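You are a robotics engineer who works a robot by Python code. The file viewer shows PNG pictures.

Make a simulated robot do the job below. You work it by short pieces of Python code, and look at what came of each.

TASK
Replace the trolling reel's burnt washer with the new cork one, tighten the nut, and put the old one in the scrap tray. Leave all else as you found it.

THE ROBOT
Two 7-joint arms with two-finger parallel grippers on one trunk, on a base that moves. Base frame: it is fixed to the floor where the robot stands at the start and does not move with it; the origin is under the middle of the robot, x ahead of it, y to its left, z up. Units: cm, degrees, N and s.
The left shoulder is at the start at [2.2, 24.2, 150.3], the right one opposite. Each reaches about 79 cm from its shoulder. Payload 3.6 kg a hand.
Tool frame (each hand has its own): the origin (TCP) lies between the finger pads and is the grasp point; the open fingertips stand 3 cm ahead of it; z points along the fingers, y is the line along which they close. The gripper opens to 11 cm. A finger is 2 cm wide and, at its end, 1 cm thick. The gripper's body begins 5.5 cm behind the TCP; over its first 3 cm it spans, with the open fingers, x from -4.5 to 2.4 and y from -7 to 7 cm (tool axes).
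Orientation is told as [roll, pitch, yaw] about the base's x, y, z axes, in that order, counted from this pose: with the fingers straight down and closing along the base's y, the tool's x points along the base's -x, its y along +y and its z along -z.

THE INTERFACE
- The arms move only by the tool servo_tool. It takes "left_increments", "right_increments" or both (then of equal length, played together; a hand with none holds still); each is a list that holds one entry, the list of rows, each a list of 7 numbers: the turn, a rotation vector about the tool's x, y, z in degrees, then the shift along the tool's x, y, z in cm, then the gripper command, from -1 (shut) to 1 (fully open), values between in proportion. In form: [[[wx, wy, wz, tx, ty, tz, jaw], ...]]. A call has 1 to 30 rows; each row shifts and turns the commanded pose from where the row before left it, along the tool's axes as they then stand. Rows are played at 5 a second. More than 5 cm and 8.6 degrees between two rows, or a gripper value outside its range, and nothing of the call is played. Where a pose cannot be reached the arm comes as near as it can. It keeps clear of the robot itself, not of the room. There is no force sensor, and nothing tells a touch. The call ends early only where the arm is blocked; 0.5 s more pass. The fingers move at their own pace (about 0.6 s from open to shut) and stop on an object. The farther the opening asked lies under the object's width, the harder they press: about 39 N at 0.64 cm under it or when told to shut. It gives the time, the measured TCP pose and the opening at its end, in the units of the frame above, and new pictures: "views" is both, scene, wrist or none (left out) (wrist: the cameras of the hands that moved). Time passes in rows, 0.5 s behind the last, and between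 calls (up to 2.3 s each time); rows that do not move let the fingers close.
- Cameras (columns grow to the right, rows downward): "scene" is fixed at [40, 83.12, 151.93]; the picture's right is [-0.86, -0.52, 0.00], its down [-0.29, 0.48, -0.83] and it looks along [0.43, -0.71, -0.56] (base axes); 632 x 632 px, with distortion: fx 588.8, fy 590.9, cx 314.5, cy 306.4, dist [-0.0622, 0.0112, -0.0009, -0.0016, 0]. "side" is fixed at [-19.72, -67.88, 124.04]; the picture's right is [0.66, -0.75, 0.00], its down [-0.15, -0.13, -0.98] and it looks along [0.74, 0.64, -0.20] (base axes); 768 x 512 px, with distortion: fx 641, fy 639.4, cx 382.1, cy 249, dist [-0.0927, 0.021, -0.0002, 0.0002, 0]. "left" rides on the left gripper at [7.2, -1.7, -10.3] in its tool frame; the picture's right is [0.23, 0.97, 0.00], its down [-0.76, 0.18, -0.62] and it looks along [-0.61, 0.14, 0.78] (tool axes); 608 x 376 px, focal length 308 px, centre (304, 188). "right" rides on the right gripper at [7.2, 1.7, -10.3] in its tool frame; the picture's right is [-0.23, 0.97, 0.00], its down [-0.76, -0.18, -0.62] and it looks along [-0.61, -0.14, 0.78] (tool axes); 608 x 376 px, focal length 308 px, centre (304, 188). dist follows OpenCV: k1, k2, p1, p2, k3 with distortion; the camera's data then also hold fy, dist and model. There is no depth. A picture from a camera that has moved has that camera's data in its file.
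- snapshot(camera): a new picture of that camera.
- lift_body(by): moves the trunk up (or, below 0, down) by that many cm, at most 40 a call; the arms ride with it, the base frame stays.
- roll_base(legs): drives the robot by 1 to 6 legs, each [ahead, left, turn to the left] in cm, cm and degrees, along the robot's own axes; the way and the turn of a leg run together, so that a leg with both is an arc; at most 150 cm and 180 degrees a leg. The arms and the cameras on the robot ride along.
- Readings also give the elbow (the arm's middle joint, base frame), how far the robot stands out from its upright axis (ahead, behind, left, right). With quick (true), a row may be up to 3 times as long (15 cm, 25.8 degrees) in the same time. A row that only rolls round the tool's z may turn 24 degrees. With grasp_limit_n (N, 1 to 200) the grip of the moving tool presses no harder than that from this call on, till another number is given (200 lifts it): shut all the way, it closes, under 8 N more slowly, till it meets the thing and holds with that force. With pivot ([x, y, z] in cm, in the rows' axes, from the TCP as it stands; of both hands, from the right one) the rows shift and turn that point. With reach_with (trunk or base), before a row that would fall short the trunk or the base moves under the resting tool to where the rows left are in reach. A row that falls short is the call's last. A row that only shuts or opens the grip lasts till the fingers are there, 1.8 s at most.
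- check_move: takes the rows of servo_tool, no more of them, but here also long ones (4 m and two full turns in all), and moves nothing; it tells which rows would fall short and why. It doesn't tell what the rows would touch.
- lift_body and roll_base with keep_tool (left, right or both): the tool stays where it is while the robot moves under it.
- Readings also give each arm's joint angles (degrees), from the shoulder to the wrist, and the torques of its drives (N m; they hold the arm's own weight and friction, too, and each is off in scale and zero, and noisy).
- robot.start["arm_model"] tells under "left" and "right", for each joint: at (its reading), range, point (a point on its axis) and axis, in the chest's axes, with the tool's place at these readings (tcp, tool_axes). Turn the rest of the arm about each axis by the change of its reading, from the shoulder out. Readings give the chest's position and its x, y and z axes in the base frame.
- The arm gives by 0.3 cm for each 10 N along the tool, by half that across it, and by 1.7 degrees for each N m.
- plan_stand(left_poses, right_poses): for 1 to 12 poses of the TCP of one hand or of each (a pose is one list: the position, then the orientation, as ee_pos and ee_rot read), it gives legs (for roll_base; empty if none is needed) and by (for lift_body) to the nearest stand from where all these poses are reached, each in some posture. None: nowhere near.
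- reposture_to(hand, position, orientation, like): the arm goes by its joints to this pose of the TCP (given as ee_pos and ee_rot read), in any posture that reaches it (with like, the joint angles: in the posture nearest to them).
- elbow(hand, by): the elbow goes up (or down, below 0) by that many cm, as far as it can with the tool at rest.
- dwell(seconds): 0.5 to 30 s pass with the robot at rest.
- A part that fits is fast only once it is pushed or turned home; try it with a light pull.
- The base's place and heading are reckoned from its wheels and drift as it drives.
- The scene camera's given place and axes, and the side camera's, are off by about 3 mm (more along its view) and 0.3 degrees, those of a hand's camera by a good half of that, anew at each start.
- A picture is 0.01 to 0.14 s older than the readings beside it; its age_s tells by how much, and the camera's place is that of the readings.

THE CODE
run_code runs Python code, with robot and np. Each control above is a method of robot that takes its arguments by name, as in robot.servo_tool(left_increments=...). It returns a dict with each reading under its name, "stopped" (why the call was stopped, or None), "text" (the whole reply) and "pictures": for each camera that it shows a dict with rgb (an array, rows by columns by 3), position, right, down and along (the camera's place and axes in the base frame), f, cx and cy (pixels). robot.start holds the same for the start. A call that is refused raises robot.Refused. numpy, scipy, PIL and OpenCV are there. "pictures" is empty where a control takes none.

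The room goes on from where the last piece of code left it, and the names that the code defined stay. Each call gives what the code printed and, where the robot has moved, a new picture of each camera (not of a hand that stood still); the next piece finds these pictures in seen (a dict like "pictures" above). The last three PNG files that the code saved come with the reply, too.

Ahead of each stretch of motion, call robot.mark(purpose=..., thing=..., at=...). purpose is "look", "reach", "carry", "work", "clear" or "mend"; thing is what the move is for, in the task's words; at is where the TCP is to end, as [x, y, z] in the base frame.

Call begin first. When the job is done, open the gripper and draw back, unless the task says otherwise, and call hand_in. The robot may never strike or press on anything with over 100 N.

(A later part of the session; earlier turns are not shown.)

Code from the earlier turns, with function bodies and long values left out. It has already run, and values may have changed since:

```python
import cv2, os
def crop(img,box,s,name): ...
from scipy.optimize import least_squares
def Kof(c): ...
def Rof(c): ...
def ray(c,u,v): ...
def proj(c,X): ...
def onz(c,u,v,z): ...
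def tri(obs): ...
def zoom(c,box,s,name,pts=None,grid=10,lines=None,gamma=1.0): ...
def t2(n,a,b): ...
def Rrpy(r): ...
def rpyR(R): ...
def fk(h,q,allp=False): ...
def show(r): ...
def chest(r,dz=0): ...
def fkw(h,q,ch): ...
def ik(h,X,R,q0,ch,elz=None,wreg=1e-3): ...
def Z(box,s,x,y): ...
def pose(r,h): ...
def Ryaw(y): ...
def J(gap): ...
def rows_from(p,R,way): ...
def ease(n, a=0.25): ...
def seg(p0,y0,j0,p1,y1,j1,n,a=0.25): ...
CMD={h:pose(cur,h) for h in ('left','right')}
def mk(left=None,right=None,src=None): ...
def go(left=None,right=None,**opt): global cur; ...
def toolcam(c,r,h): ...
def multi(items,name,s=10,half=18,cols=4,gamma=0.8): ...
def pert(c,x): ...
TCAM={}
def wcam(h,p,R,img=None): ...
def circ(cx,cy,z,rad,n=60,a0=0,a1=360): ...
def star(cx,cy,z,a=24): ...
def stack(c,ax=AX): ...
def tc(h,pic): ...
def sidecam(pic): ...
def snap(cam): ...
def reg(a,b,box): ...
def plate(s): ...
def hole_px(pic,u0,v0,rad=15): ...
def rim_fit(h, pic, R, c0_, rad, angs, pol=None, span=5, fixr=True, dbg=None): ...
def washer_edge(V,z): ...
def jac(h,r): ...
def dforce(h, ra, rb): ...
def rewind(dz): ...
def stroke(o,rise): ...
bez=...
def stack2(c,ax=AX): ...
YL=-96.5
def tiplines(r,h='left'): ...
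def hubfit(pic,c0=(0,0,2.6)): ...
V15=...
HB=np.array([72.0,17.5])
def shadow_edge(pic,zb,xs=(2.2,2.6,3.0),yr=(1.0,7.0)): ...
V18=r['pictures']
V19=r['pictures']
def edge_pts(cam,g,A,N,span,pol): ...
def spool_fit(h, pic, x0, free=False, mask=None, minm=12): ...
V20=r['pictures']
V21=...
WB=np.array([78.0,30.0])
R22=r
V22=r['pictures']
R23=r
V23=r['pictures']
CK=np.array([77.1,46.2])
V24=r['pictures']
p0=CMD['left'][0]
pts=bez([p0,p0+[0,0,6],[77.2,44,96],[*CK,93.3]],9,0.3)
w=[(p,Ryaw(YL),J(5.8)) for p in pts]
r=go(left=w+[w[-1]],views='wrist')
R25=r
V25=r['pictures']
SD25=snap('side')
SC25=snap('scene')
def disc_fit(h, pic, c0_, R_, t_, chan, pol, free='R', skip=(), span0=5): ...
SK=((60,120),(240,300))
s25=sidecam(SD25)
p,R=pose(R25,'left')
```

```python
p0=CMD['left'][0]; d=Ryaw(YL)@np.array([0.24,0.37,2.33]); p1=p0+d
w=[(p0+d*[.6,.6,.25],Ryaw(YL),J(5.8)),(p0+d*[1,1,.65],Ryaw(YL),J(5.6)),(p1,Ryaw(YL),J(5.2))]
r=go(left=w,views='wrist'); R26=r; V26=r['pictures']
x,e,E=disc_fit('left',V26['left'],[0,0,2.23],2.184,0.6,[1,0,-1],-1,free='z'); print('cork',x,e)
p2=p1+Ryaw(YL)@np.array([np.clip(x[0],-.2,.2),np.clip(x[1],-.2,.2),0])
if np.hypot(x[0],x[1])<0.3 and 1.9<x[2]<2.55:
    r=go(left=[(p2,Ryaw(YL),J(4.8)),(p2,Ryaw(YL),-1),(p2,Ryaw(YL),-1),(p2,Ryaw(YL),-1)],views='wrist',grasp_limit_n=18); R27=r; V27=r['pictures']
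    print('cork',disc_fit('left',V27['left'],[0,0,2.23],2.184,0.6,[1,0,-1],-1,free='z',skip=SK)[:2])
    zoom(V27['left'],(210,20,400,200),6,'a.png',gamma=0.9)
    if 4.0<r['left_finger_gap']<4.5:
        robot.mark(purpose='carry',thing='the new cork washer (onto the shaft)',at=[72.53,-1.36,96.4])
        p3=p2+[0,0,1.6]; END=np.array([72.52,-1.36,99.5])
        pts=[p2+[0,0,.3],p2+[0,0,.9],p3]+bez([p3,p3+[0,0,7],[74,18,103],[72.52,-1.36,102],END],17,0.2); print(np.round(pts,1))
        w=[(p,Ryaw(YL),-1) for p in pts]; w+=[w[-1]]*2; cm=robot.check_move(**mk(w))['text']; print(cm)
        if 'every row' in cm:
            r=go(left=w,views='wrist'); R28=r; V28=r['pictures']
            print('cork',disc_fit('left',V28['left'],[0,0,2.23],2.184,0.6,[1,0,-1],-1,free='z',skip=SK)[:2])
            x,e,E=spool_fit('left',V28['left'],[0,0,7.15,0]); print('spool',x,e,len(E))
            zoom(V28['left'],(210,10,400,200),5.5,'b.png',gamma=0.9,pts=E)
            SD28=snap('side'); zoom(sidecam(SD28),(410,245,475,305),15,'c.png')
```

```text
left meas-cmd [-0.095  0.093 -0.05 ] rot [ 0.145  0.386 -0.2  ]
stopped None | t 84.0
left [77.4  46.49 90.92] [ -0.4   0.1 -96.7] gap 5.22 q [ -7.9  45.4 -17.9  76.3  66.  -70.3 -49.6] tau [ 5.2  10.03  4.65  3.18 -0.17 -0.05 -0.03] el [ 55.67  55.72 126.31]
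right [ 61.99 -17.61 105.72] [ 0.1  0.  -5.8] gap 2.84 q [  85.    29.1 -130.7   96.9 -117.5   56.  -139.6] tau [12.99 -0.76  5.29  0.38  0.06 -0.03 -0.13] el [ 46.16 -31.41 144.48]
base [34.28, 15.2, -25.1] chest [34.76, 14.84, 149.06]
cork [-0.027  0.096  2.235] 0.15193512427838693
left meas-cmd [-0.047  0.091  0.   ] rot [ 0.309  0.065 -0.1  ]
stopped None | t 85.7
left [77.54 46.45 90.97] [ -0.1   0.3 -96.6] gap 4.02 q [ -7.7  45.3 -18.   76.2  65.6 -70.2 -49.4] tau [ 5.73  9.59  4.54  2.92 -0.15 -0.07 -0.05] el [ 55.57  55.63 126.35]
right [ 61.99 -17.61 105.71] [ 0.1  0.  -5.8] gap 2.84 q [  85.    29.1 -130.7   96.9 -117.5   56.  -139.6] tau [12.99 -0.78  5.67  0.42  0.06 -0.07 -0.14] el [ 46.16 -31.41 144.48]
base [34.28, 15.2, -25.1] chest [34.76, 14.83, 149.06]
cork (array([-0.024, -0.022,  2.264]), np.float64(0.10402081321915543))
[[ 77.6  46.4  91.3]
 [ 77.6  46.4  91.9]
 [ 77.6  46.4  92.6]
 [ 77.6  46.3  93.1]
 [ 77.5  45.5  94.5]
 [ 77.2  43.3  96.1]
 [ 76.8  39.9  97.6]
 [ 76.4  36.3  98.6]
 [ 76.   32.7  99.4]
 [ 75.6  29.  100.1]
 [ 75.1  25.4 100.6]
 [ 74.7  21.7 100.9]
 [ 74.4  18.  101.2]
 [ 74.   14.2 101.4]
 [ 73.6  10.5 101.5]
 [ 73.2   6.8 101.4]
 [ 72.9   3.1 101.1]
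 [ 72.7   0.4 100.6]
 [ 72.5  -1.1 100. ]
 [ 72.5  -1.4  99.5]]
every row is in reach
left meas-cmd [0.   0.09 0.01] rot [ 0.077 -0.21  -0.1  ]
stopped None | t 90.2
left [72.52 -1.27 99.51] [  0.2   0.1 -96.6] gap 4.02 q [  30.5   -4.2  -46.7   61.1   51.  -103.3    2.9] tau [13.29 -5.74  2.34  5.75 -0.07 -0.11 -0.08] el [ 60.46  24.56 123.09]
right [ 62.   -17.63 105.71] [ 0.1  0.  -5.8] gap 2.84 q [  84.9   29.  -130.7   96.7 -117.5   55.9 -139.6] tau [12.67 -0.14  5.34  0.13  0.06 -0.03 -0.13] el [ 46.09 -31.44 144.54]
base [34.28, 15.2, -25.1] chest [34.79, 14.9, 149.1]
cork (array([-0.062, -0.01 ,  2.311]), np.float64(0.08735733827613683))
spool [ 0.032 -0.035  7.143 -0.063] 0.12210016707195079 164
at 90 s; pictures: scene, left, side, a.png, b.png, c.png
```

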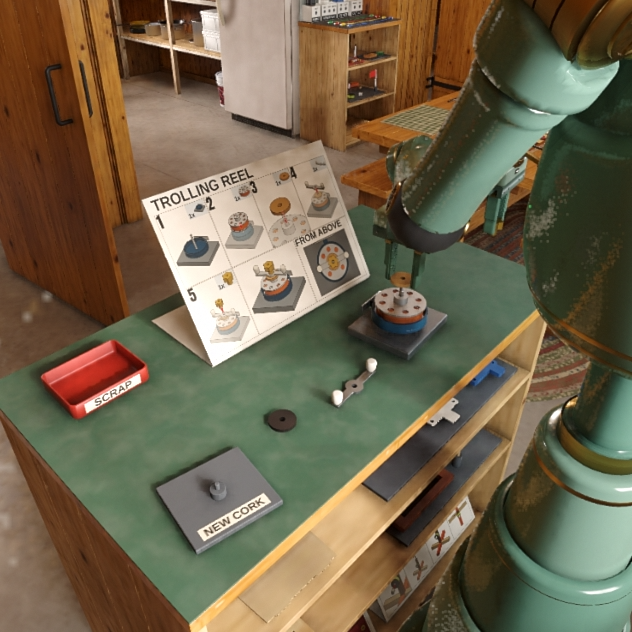

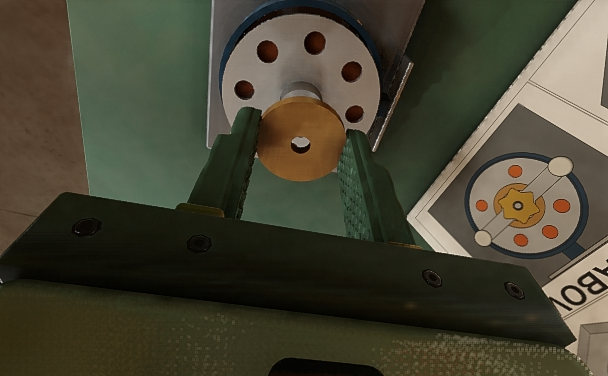

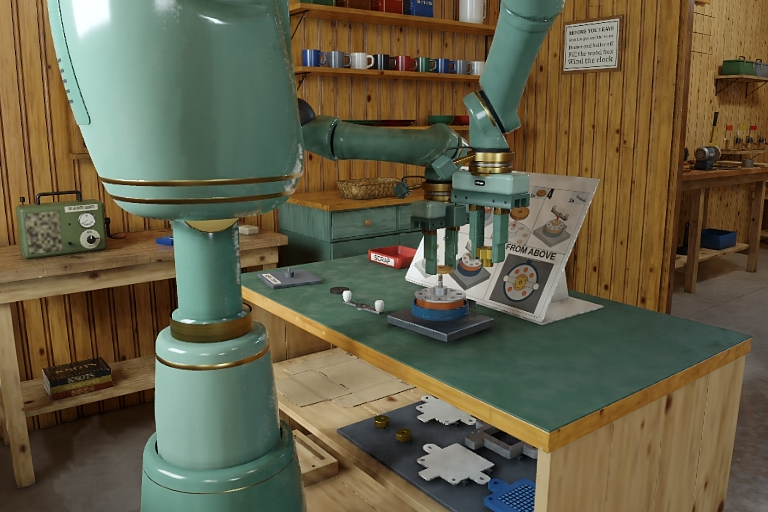

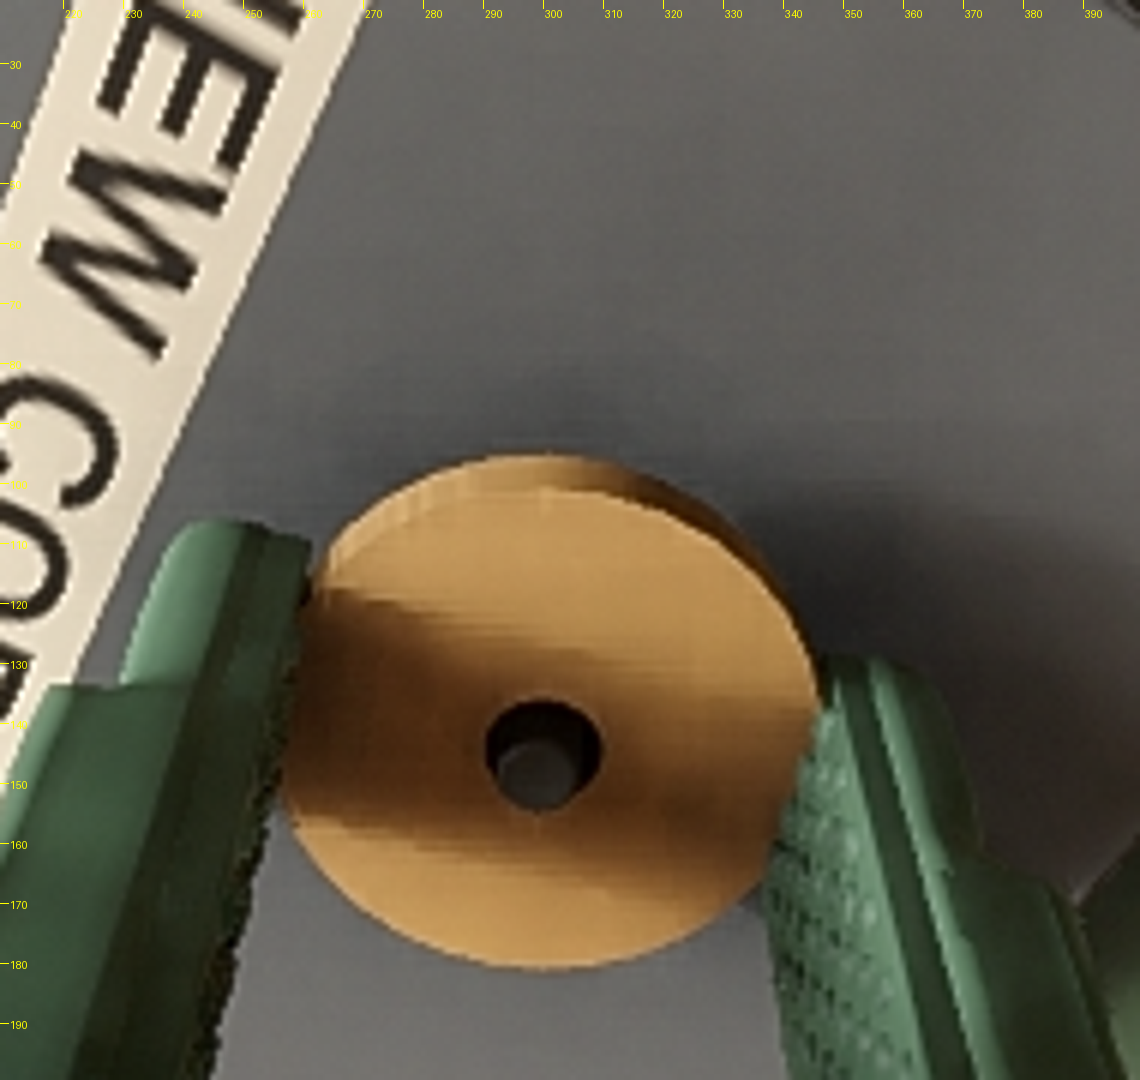

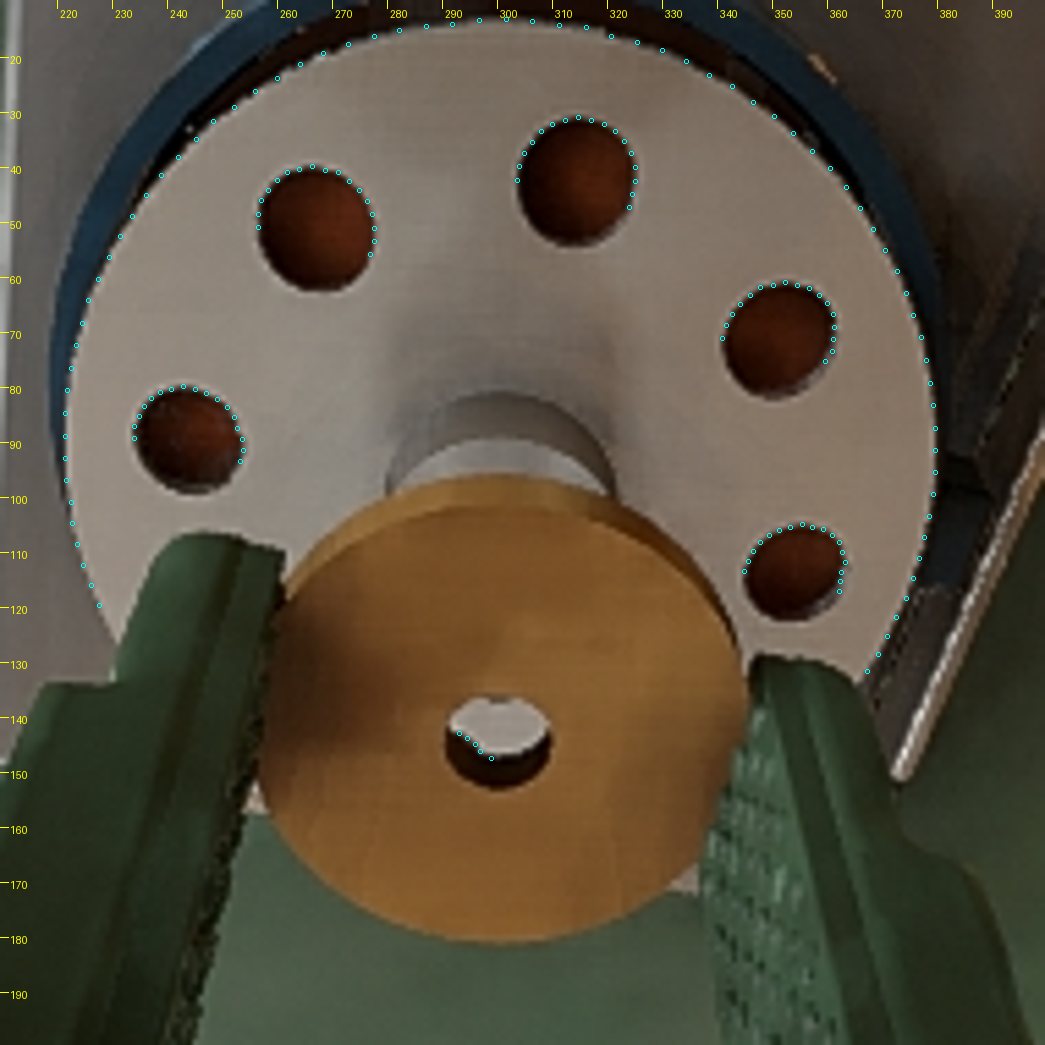

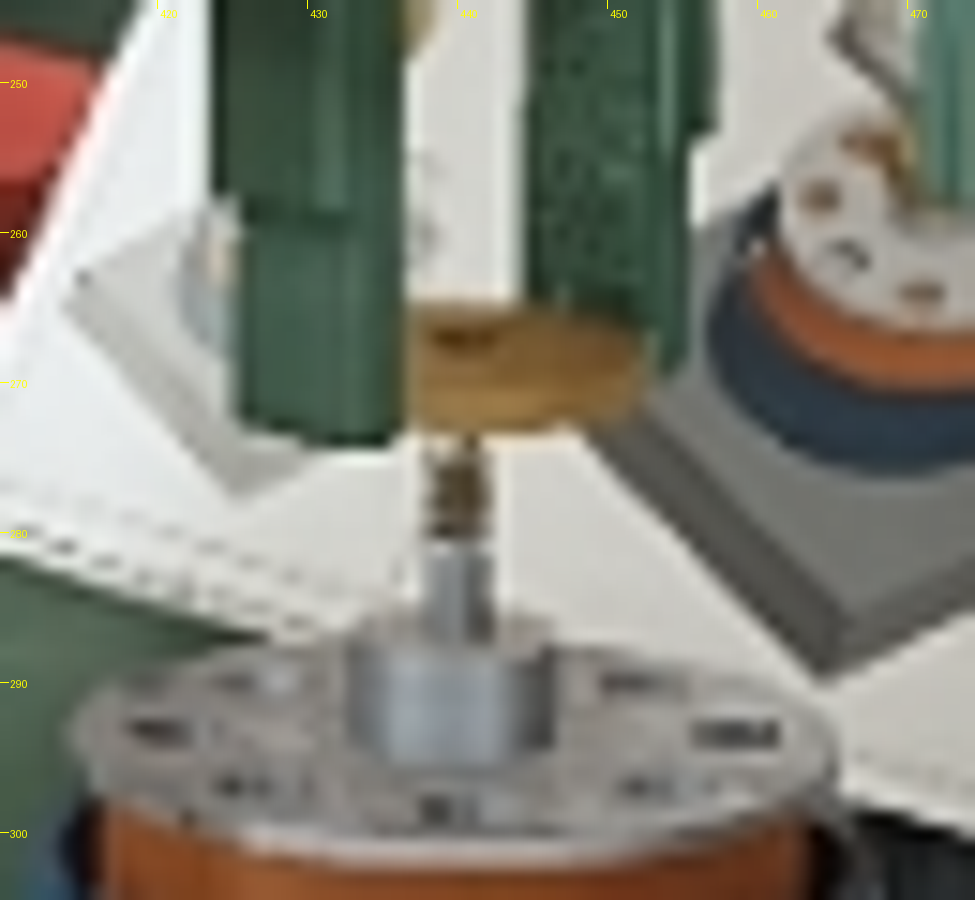

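```python
p0=CMD['left'][0]; p1=p0+Ryaw(YL)@np.array([0.05,-0.015,0])
r=go(left=[(p1+[0,0,-z],Ryaw(YL),-1) for z in (0.3,0.55,0.75,0.95)],views='wrist'); R29=r; V29=r['pictures']
F=dforce('left',R28,r); c=disc_fit('left',V29['left'],[0,0,2.23],2.184,0.6,[1,0,-1],-1,free='z',skip=SK)[0]; s=spool_fit('left',V29['left'],[0,0,6.2,0])[0]
print('F',F,'cork',c,'spool',s)
zoom(V29['left'],(230,70,380,200),7,'a.png',gamma=0.9)
if F[2]>-3 and s[2]<6.3:
    p2=p1+Ryaw(YL)@np.array([0.5*(s[0]+0.03),0.5*(s[1]+0.015),0])
    r=go(left=[(p2+[0,0,-z],Ryaw(YL),-1) for z in (1.3,1.8,2.3,2.7,2.9,3.02)],views='wrist'); R30=r; V30=r['pictures']
    print('F',dforce('left',R29,r),'cork',disc_fit('left',V30['left'],[0,0,2.23],2.184,0.6,[1,0,-1],-1,free='z',skip=SK)[0],'spool',spool_fit('left',V30['left'],[0,0,4.15,0])[0])
    zoom(V30['left'],(230,70,380,200),7,'b.png',gamma=0.9)
    SD30=snap('side'); zoom(sidecam(SD30),(410,255,475,305),15,'c.png')
```

```text
left meas-cmd [-0.001  0.099 -0.17 ] rot [ 0.088 -0.111 -0.1  ]
stopped None | t 91.3
left [72.51 -1.21 98.38] [  0.1   0.1 -96.6] gap 4.02 q [  30.7   -4.4  -47.3   58.9   50.1 -100.7    1.6] tau [13.43 -5.52  2.04  5.69 -0.14 -0.01 -0.07] el [ 60.33  24.45 123.67]
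right [ 61.99 -17.64 105.7 ] [ 0.1  0.  -5.8] gap 2.84 q [  84.9   29.  -130.7   96.7 -117.5   55.9 -139.6] tau [12.93 -0.81  5.65  0.26  0.06 -0.04 -0.13] el [ 46.09 -31.44 144.54]
base [34.28, 15.2, -25.1] chest [34.79, 14.89, 149.1]
F [ 0.721 -0.699 -1.07 ] cork [-0.047 -0.006  2.294] spool [-0.016  0.044  6.218 -0.06 ]
left meas-cmd [-0.031 -0.095 -0.09 ] rot [ 0.088 -0.111 -0.1  ]
stopped None | t 92.8
left [72.51 -1.4  96.39] [  0.1   0.1 -96.6] gap 4.02 q [ 31.6  -5.6 -48.5  52.5  48.  -94.1  -1.8] tau [13.75 -5.89  1.8   5.13 -0.09  0.05 -0.1 ] el [ 60.43  23.94 123.97]
right [ 61.98 -17.63 105.71] [ 0.1  0.  -5.8] gap 2.84 q [  84.9   29.  -130.7   96.7 -117.5   55.9 -139.6] tau [12.74 -0.73  5.29  0.14  0.08 -0.07 -0.15] el [ 46.09 -31.44 144.54]
base [34.28, 15.2, -25.1] chest [34.77, 14.9, 149.11]
F [ 0.021 -0.44  -0.62 ] cork [-0.068 -0.007  2.348] spool [ 0.007 -0.004  4.153 -0.038]
at 93 s; pictures: scene, left, side, a.png, b.png, c.png
```

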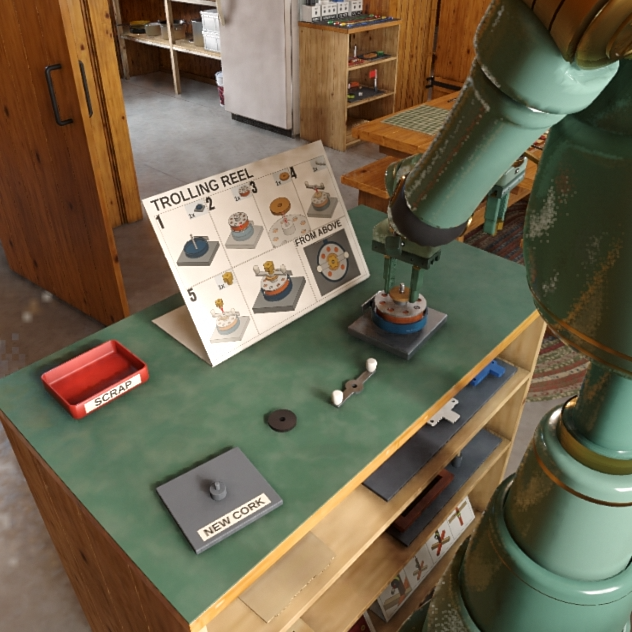

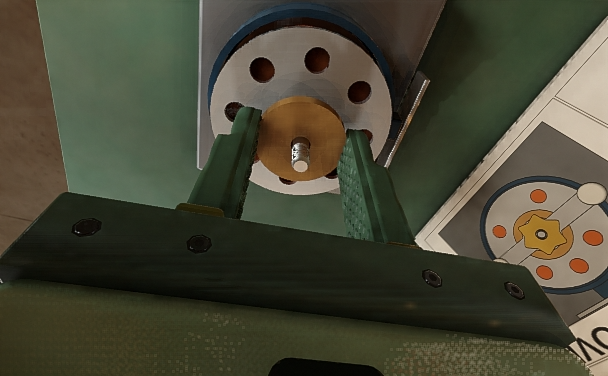

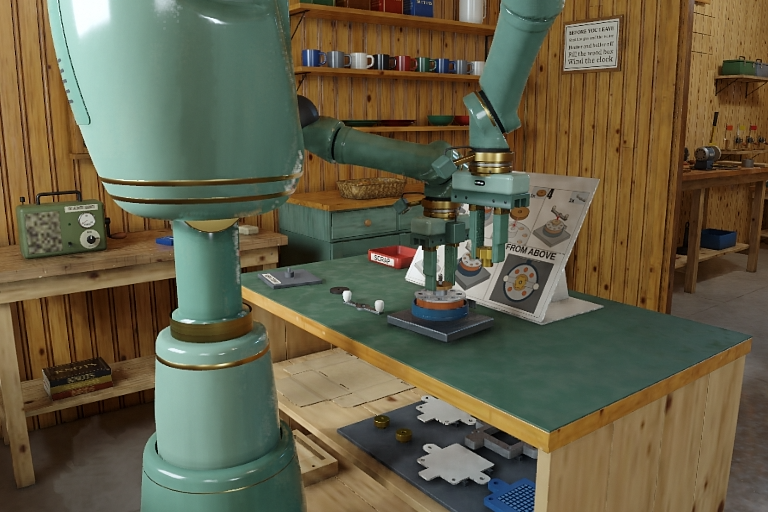

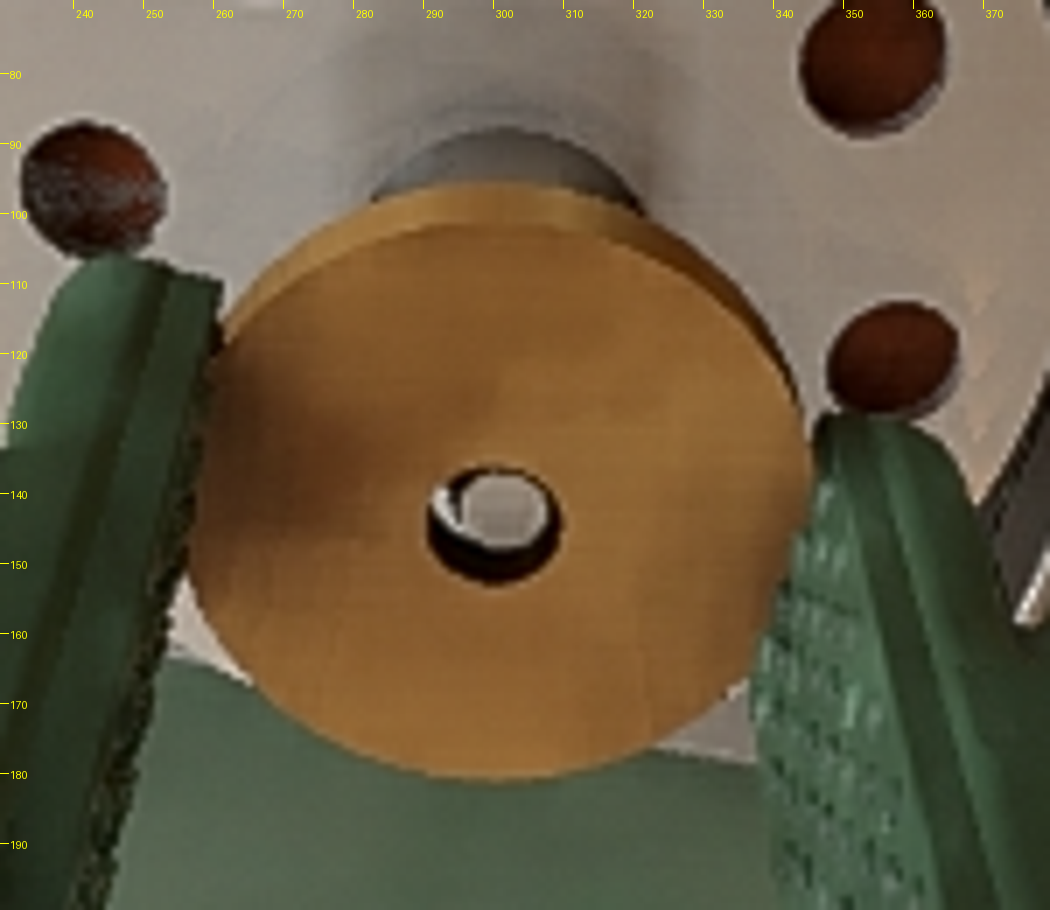

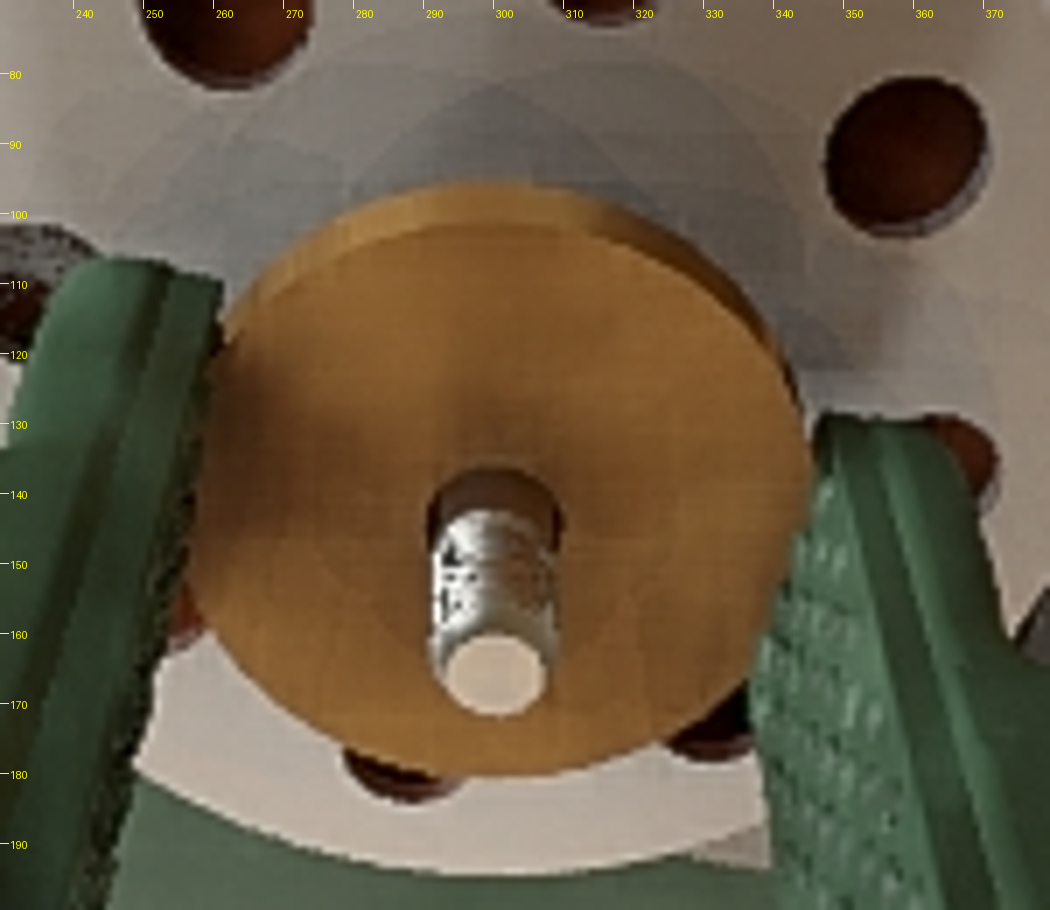

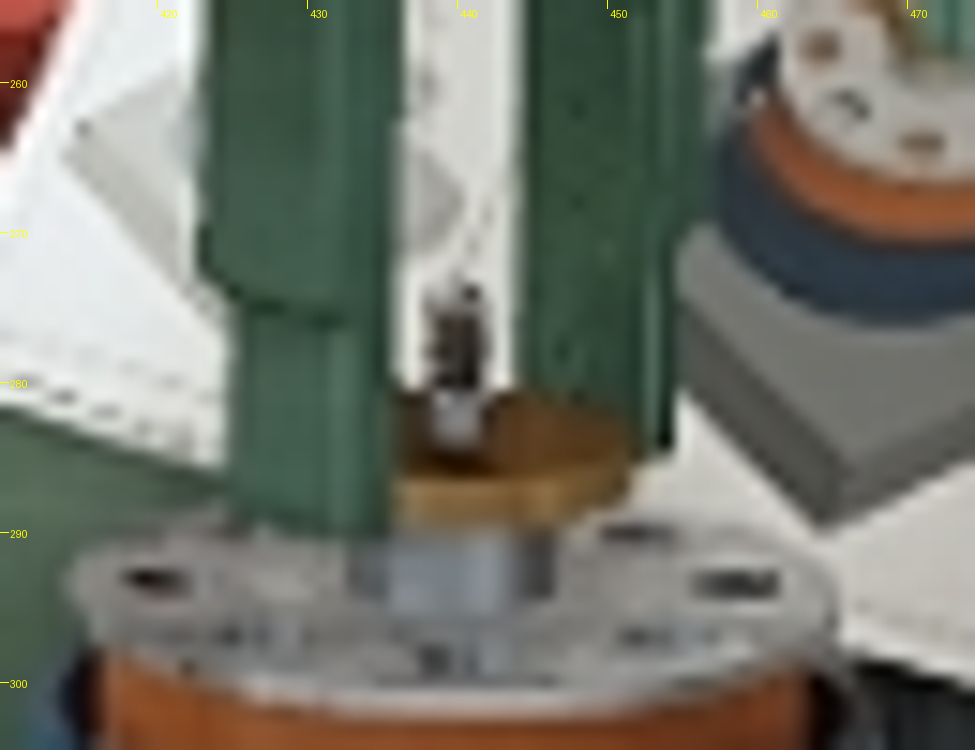

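```python
p0=CMD['left'][0]
r=go(left=[(p0+[0,0,-0.17],Ryaw(YL),-1)],views='wrist'); R31=r; V31=r['pictures']; F=dforce('left',R30,r)
print('F',F,'cork',disc_fit('left',V31['left'],[0,0,2.23],2.184,0.6,[1,0,-1],-1,free='z',skip=SK)[0],'spool',spool_fit('left',V31['left'],[0,0,4.1,0])[0])
if F[2]<-2:
    robot.mark(purpose='reach',thing='the handle',at=[*HB,89.1])
    w=[(p0+[0,0,-.05],Ryaw(YL),J(4.7)),(p0,Ryaw(YL),J(5.4)),(p0+[0,0,0.6],Ryaw(YL),J(5.5)),(p0+[0,0,1.6],Ryaw(YL),J(5.5))]
    r=go(left=w,views='wrist'); R32=r; V32=r['pictures']
    print('cork',disc_fit('left',V32['left'],[0,0,3.85],2.184,0.6,[1,0,-1],-1,free='z',skip=SK)[0],'spool',spool_fit('left',V32['left'],[0,0,5.75,0])[0])
    zoom(V32['left'],(210,20,400,200),6,'a.png',gamma=0.9)
    SD32=snap('side'); zoom(sidecam(SD32),(410,255,475,305),15,'b.png')
```

```text
left meas-cmd [-0.021 -0.095  0.07 ] rot [-0.023 -0.199 -0.1  ]
stopped None | t 93.1
left [72.52 -1.4  96.38] [  0.2   0.  -96.6] gap 4.02 q [ 31.6  -5.5 -48.6  52.6  48.  -94.   -1.8] tau [11.61 -5.06  1.53  4.36 -0.15 -0.06 -0.09] el [ 60.43  23.94 123.97]
right [ 61.99 -17.63 105.71] [ 0.1  0.  -5.8] gap 2.84 q [  84.9   29.  -130.7   96.7 -117.5   55.9 -139.6] tau [12.73 -0.85  5.85  0.16  0.11 -0.08 -0.13] el [ 46.09 -31.44 144.54]
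base [34.28, 15.2, -25.1] chest [34.77, 14.91, 149.11]
F [-0.271  0.663 -3.611] cork [-0.067 -0.006  2.344] spool [ 0.01  -0.019  4.153 -0.066]
left meas-cmd [ 0.039  0.105 -0.11 ] rot [ 0.199 -0.023 -0.1  ]
stopped None | t 94.3
left [72.58 -1.2  97.97] [  0.    0.2 -96.6] gap 5.43 q [ 31.   -4.9 -47.3  57.   49.6 -99.4   0.7] tau [14.46 -6.87  1.95  5.19 -0.16  0.   -0.08] el [ 60.33  24.19 123.26]
right [ 61.98 -17.63 105.71] [ 0.1  0.  -5.8] gap 2.84 q [  84.9   29.  -130.7   96.7 -117.5   55.9 -139.6] tau [12.91 -0.67  5.5   0.2   0.01 -0.01 -0.08] el [ 46.09 -31.44 144.54]
base [34.28, 15.2, -25.1] chest [34.77, 14.92, 149.1]
cork [-0.093  0.023  3.877] spool [-0.051  0.022  5.712  0.048]
at 94 s; pictures: scene, left, side, a.png, b.png
```

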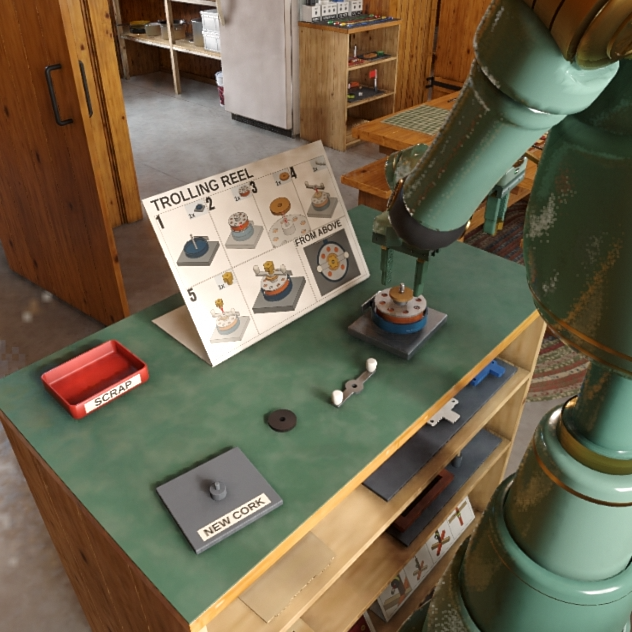

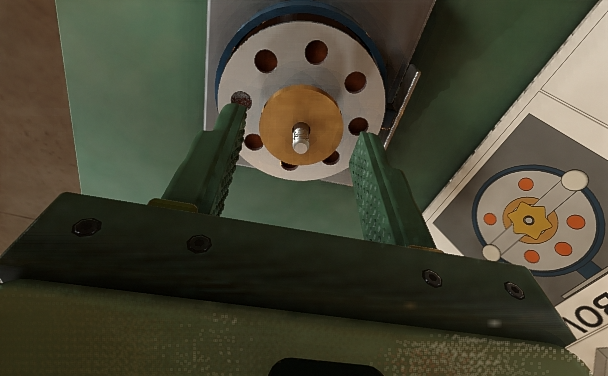

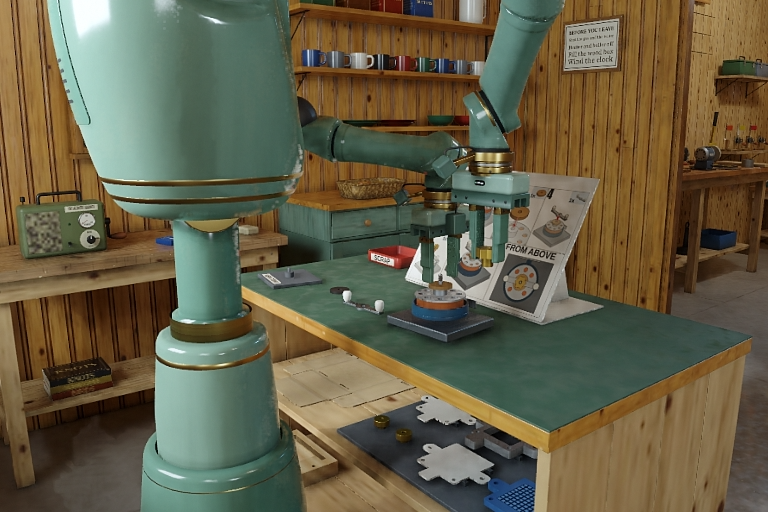

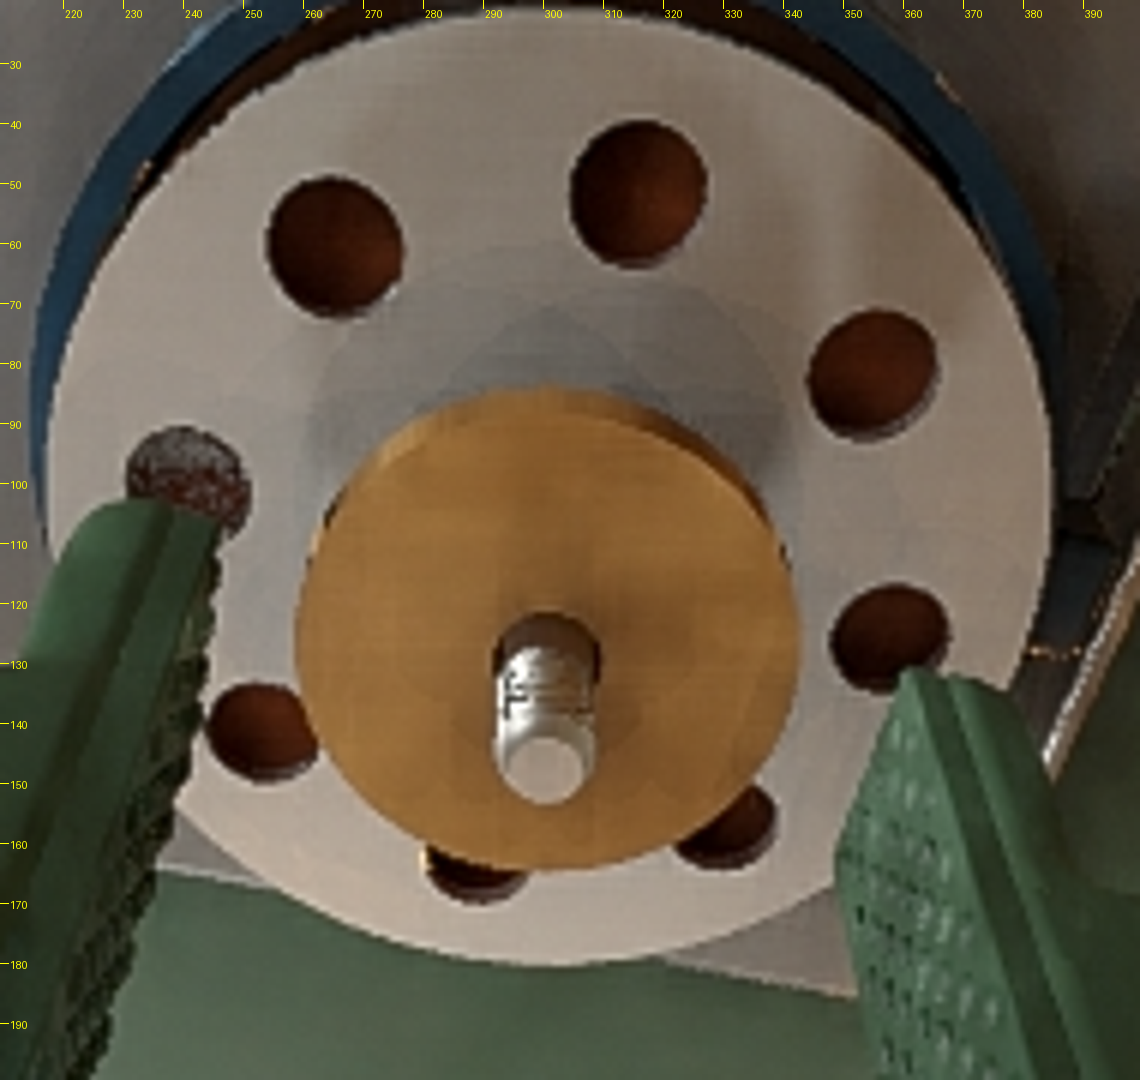

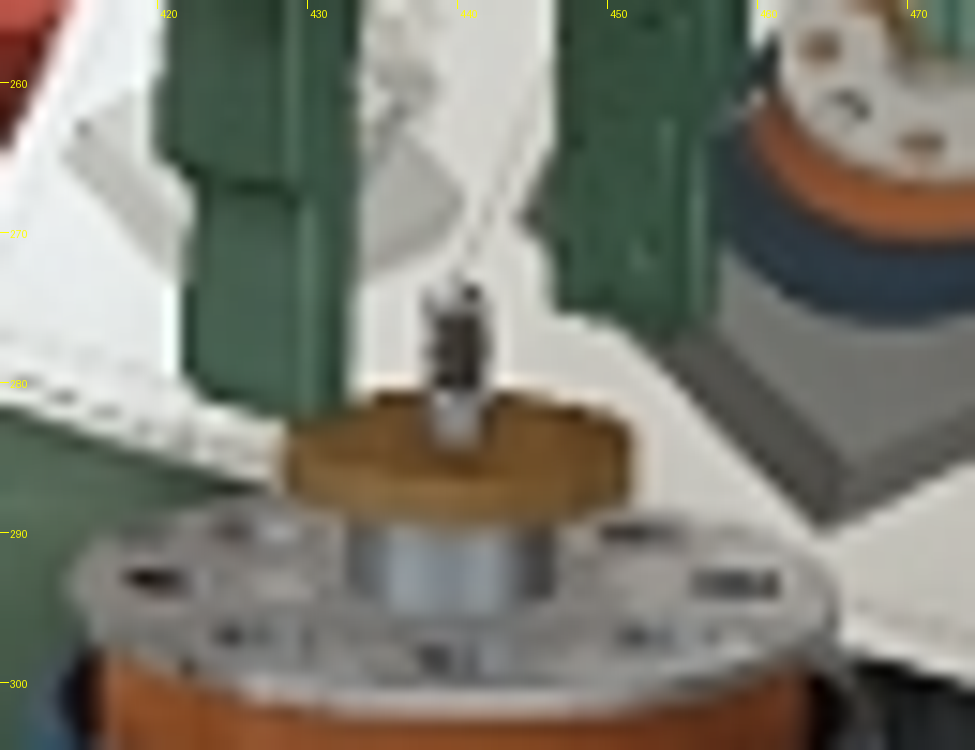

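```python
p0=CMD['left'][0]
pts=bez([p0,p0+[0,1,2.5],[72.2,10,100.5],[72,17.5,98],[*HB,90.2]],10,0.3); print(np.round(pts,1))
w=[(p,Ryaw(YL),J(g)) for p,g in zip(pts,np.linspace(5.5,4.0,10))]; print(robot.check_move(**mk(w))['text'])
r=go(left=w+[w[-1]],views='wrist'); R33=r; V33=r['pictures']
def hubfit2(pic,c0):
    return disc_fit('left',pic,c0,1.505,0.0,[1,0,0],-1,free='R',skip=((0,36),(56,124),(146,214),(236,300),(326,360)),span0=4)
print('ref',hubfit2(V18['left'],[0,0,2.55])[:2],hole_px(V18['left'],300,141))
x,e,E=hubfit2(V33['left'],[0,0,3.67]); print(x,e,hole_px(V33['left'],301,131), onz(TCAM['left'],*hole_px(V33['left'],301,131)[:2],3.67))
zoom(V33['left'],(210,0,400,230),5,'a.png',gamma=0.8,pts=E)
```

```text
[[72.5 -1.  98.5]
 [72.5  0.6 99.3]
 [72.4  3.4 99.7]
 [72.3  6.9 99.5]
 [72.2 10.3 98.8]
 [72.1 13.4 97.4]
 [72.  16.  95.1]
 [72.  17.2 92.5]
 [72.  17.5 90.8]
 [72.  17.5 90.2]]
every row is in reach
left meas-cmd [ 0.11 -0.01  0.04] rot [ 0.21   0.076 -0.2  ]
stopped None | t 97.2
left [72.11 17.49 90.24] [ -0.1   0.2 -96.7] gap 4.06 q [ 12.1  19.3 -43.3  76.5  48.6 -87.5 -10.9] tau [ 9.61 -0.63  2.61  4.95 -0.09 -0.12 -0.04] el [ 57.67  40.25 120.09]
right [ 62.   -17.62 105.71] [ 0.1  0.  -5.8] gap 2.84 q [  84.9   29.  -130.7   96.7 -117.5   55.9 -139.6] tau [13.14 -0.65  5.71  0.06  0.12 -0.04 -0.14] el [ 46.09 -31.44 144.54]
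base [34.28, 15.2, -25.1] chest [34.79, 14.91, 149.1]
ref (array([-0.042, -0.001,  1.503]), np.float64(0.04478794285681878)) (np.float64(300.11431763861447), np.float64(141.6268045966805), np.float64(9.003424424811836))
[ 0.019 -0.071  1.498] 0.05841997729884357 (np.float64(299.2182467941981), np.float64(129.41811015345806), np.float64(8.615422015132971)) [ 0.025 -0.077  3.67 ]
at 97 s; pictures: scene, left, side, a.png
```

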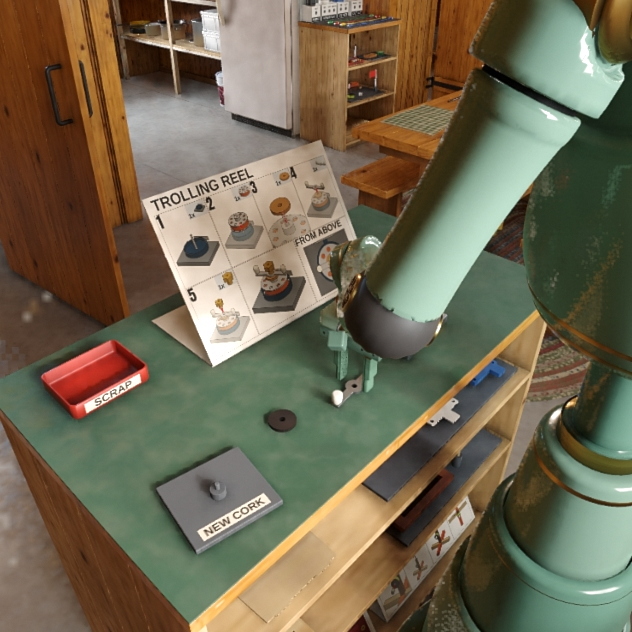

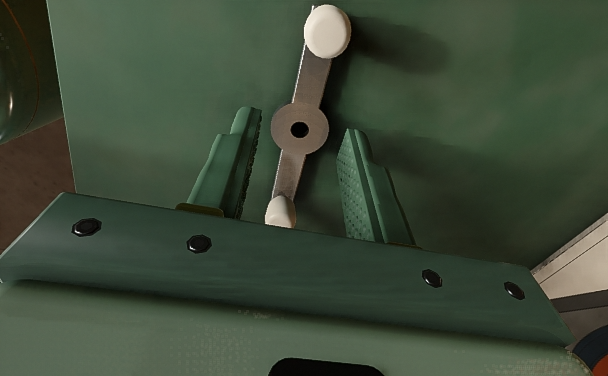

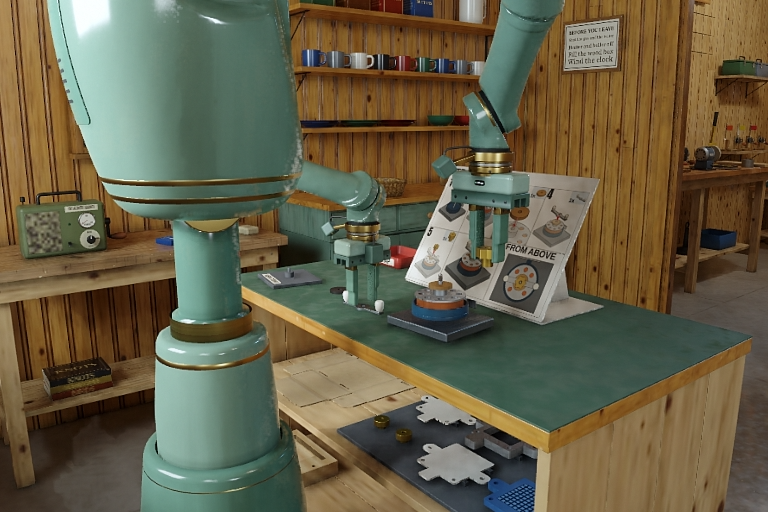

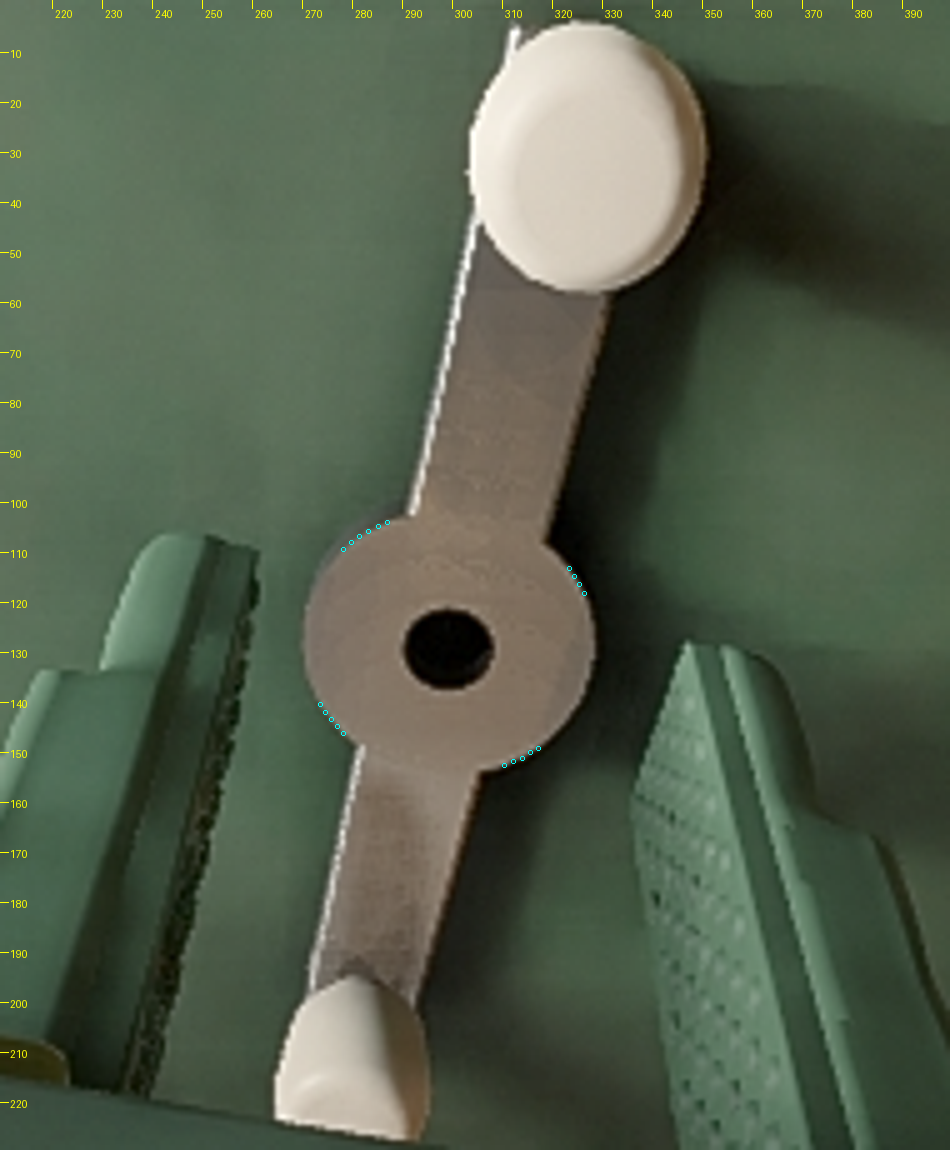

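```python
p0=CMD['left'][0]; p1=p0+Ryaw(YL)@np.array([0.02,-0.06,1.1])
w=[((p0+p1)/2,Ryaw(YL),J(3.8)),(p1,Ryaw(YL),J(3.6)),(p1,Ryaw(YL),J(3.5)),(p1,Ryaw(YL),-1),(p1,Ryaw(YL),-1),(p1,Ryaw(YL),-1)]
r=go(left=w,views='wrist',grasp_limit_n=25); R34=r; V34=r['pictures']
print(hubfit2(V34['left'],[0,0,2.55])[:2],hole_px(V34['left'],300,141),dforce('left',R33,r))
if 2.7<r['left_finger_gap']<3.1:
    robot.mark(purpose='carry',thing='the handle (back onto the shaft)',at=[72.53,-1.33,97.3])
    END=np.array([72.53,-1.31,99.75])
    pts=bez([p1,p1+[0,0,11],[72.3,12,102],[72.53,-1.31,102],END],14,0.25); print(np.round(pts,1))
    w=[(p,Ryaw(YL),-1) for p in pts]; w+=[w[-1]]*2; cm=robot.check_move(**mk(w))['text']; print(cm)
    if 'every row' in cm:
        r=go(left=w,views='wrist'); R35=r; V35=r['pictures']
        print('hub',hubfit2(V35['left'],[0,0,2.55])[:2],hubfit2(V15['left'],[0,0,2.55])[:2])
        x,e,E=spool_fit('left',V35['left'],[0,0,7.4,0]); print('spool',x,e,len(E))
        zoom(V35['left'],(210,0,400,200),5.5,'b.png',gamma=0.8,pts=E)
        SD35=snap('side'); zoom(sidecam(SD35),(410,245,475,305),15,'c.png')
```

```text
left meas-cmd [-0.003  0.113 -0.01 ] rot [ 0.   0.  -0.4]
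stopped None | t 99.5
left [71.94 17.64 89.09] [  0.    0.  -96.9] gap 2.91 q [ 12.2  18.8 -43.9  73.8  47.3 -84.  -12.7] tau [ 9.88 -0.18  2.72  4.62 -0.1  -0.07 -0.04] el [ 57.7   39.85 120.08]
right [ 61.99 -17.63 105.71] [ 0.1  0.  -5.8] gap 2.84 q [  84.9   29.  -130.7   96.7 -117.5   55.9 -139.6] tau [13.11 -0.64  5.36  0.31  0.04 -0.02 -0.11] el [ 46.09 -31.44 144.54]
base [34.28, 15.2, -25.1] chest [34.79, 14.92, 149.1]
(array([-0.083, -0.006,  1.499]), np.float64(0.044548038116384824)) (np.float64(299.819707515887), np.float64(142.27471844939274), np.float64(8.962444829106536)) [ 0.543 -0.144 -0.965]
[[ 71.9  17.5  89.5]
 [ 71.9  17.5  90.5]
 [ 72.   17.3  92.3]
 [ 72.   16.7  94.8]
 [ 72.   15.5  97. ]
 [ 72.1  13.7  98.8]
 [ 72.2  11.4 100. ]
 [ 72.3   9.  100.7]
 [ 72.3   6.5 101.1]
 [ 72.4   4.  101.2]
 [ 72.5   1.5 101. ]
 [ 72.5  -0.3 100.6]
 [ 72.5  -1.2 100.1]
 [ 72.5  -1.3  99.8]]
every row is in reach
left meas-cmd [ 0.04 -0.04  0.07] rot [-0.012 -0.099 -0.4  ]
stopped None | t 102.8
left [72.57 -1.35 99.82] [  0.1   0.  -96.9] gap 2.91 q [  30.5   -3.8  -46.8   62.3   52.  -104.5    3.5] tau [13.57 -5.87  2.23  5.82 -0.1  -0.1  -0.05] el [ 60.45  24.9  123.61]
right [ 62.   -17.63 105.71] [ 0.1  0.  -5.8] gap 2.84 q [  84.9   29.  -130.7   96.7 -117.5   55.9 -139.6] tau [12.93 -0.32  5.43  0.5   0.04 -0.05 -0.08] el [ 46.09 -31.44 144.54]
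base [34.28, 15.2, -25.1] chest [34.79, 14.91, 149.1]
hub (array([-0.102, -0.014,  1.501]), np.float64(0.12432976086966951)) (array([-0.044, -0.006,  1.505]), np.float64(0.08803184579005226))
spool [-0.025 -0.005  7.548 -0.148] 0.11369795770505624 157
at 103 s; pictures: scene, left, side, b.png, c.png
```

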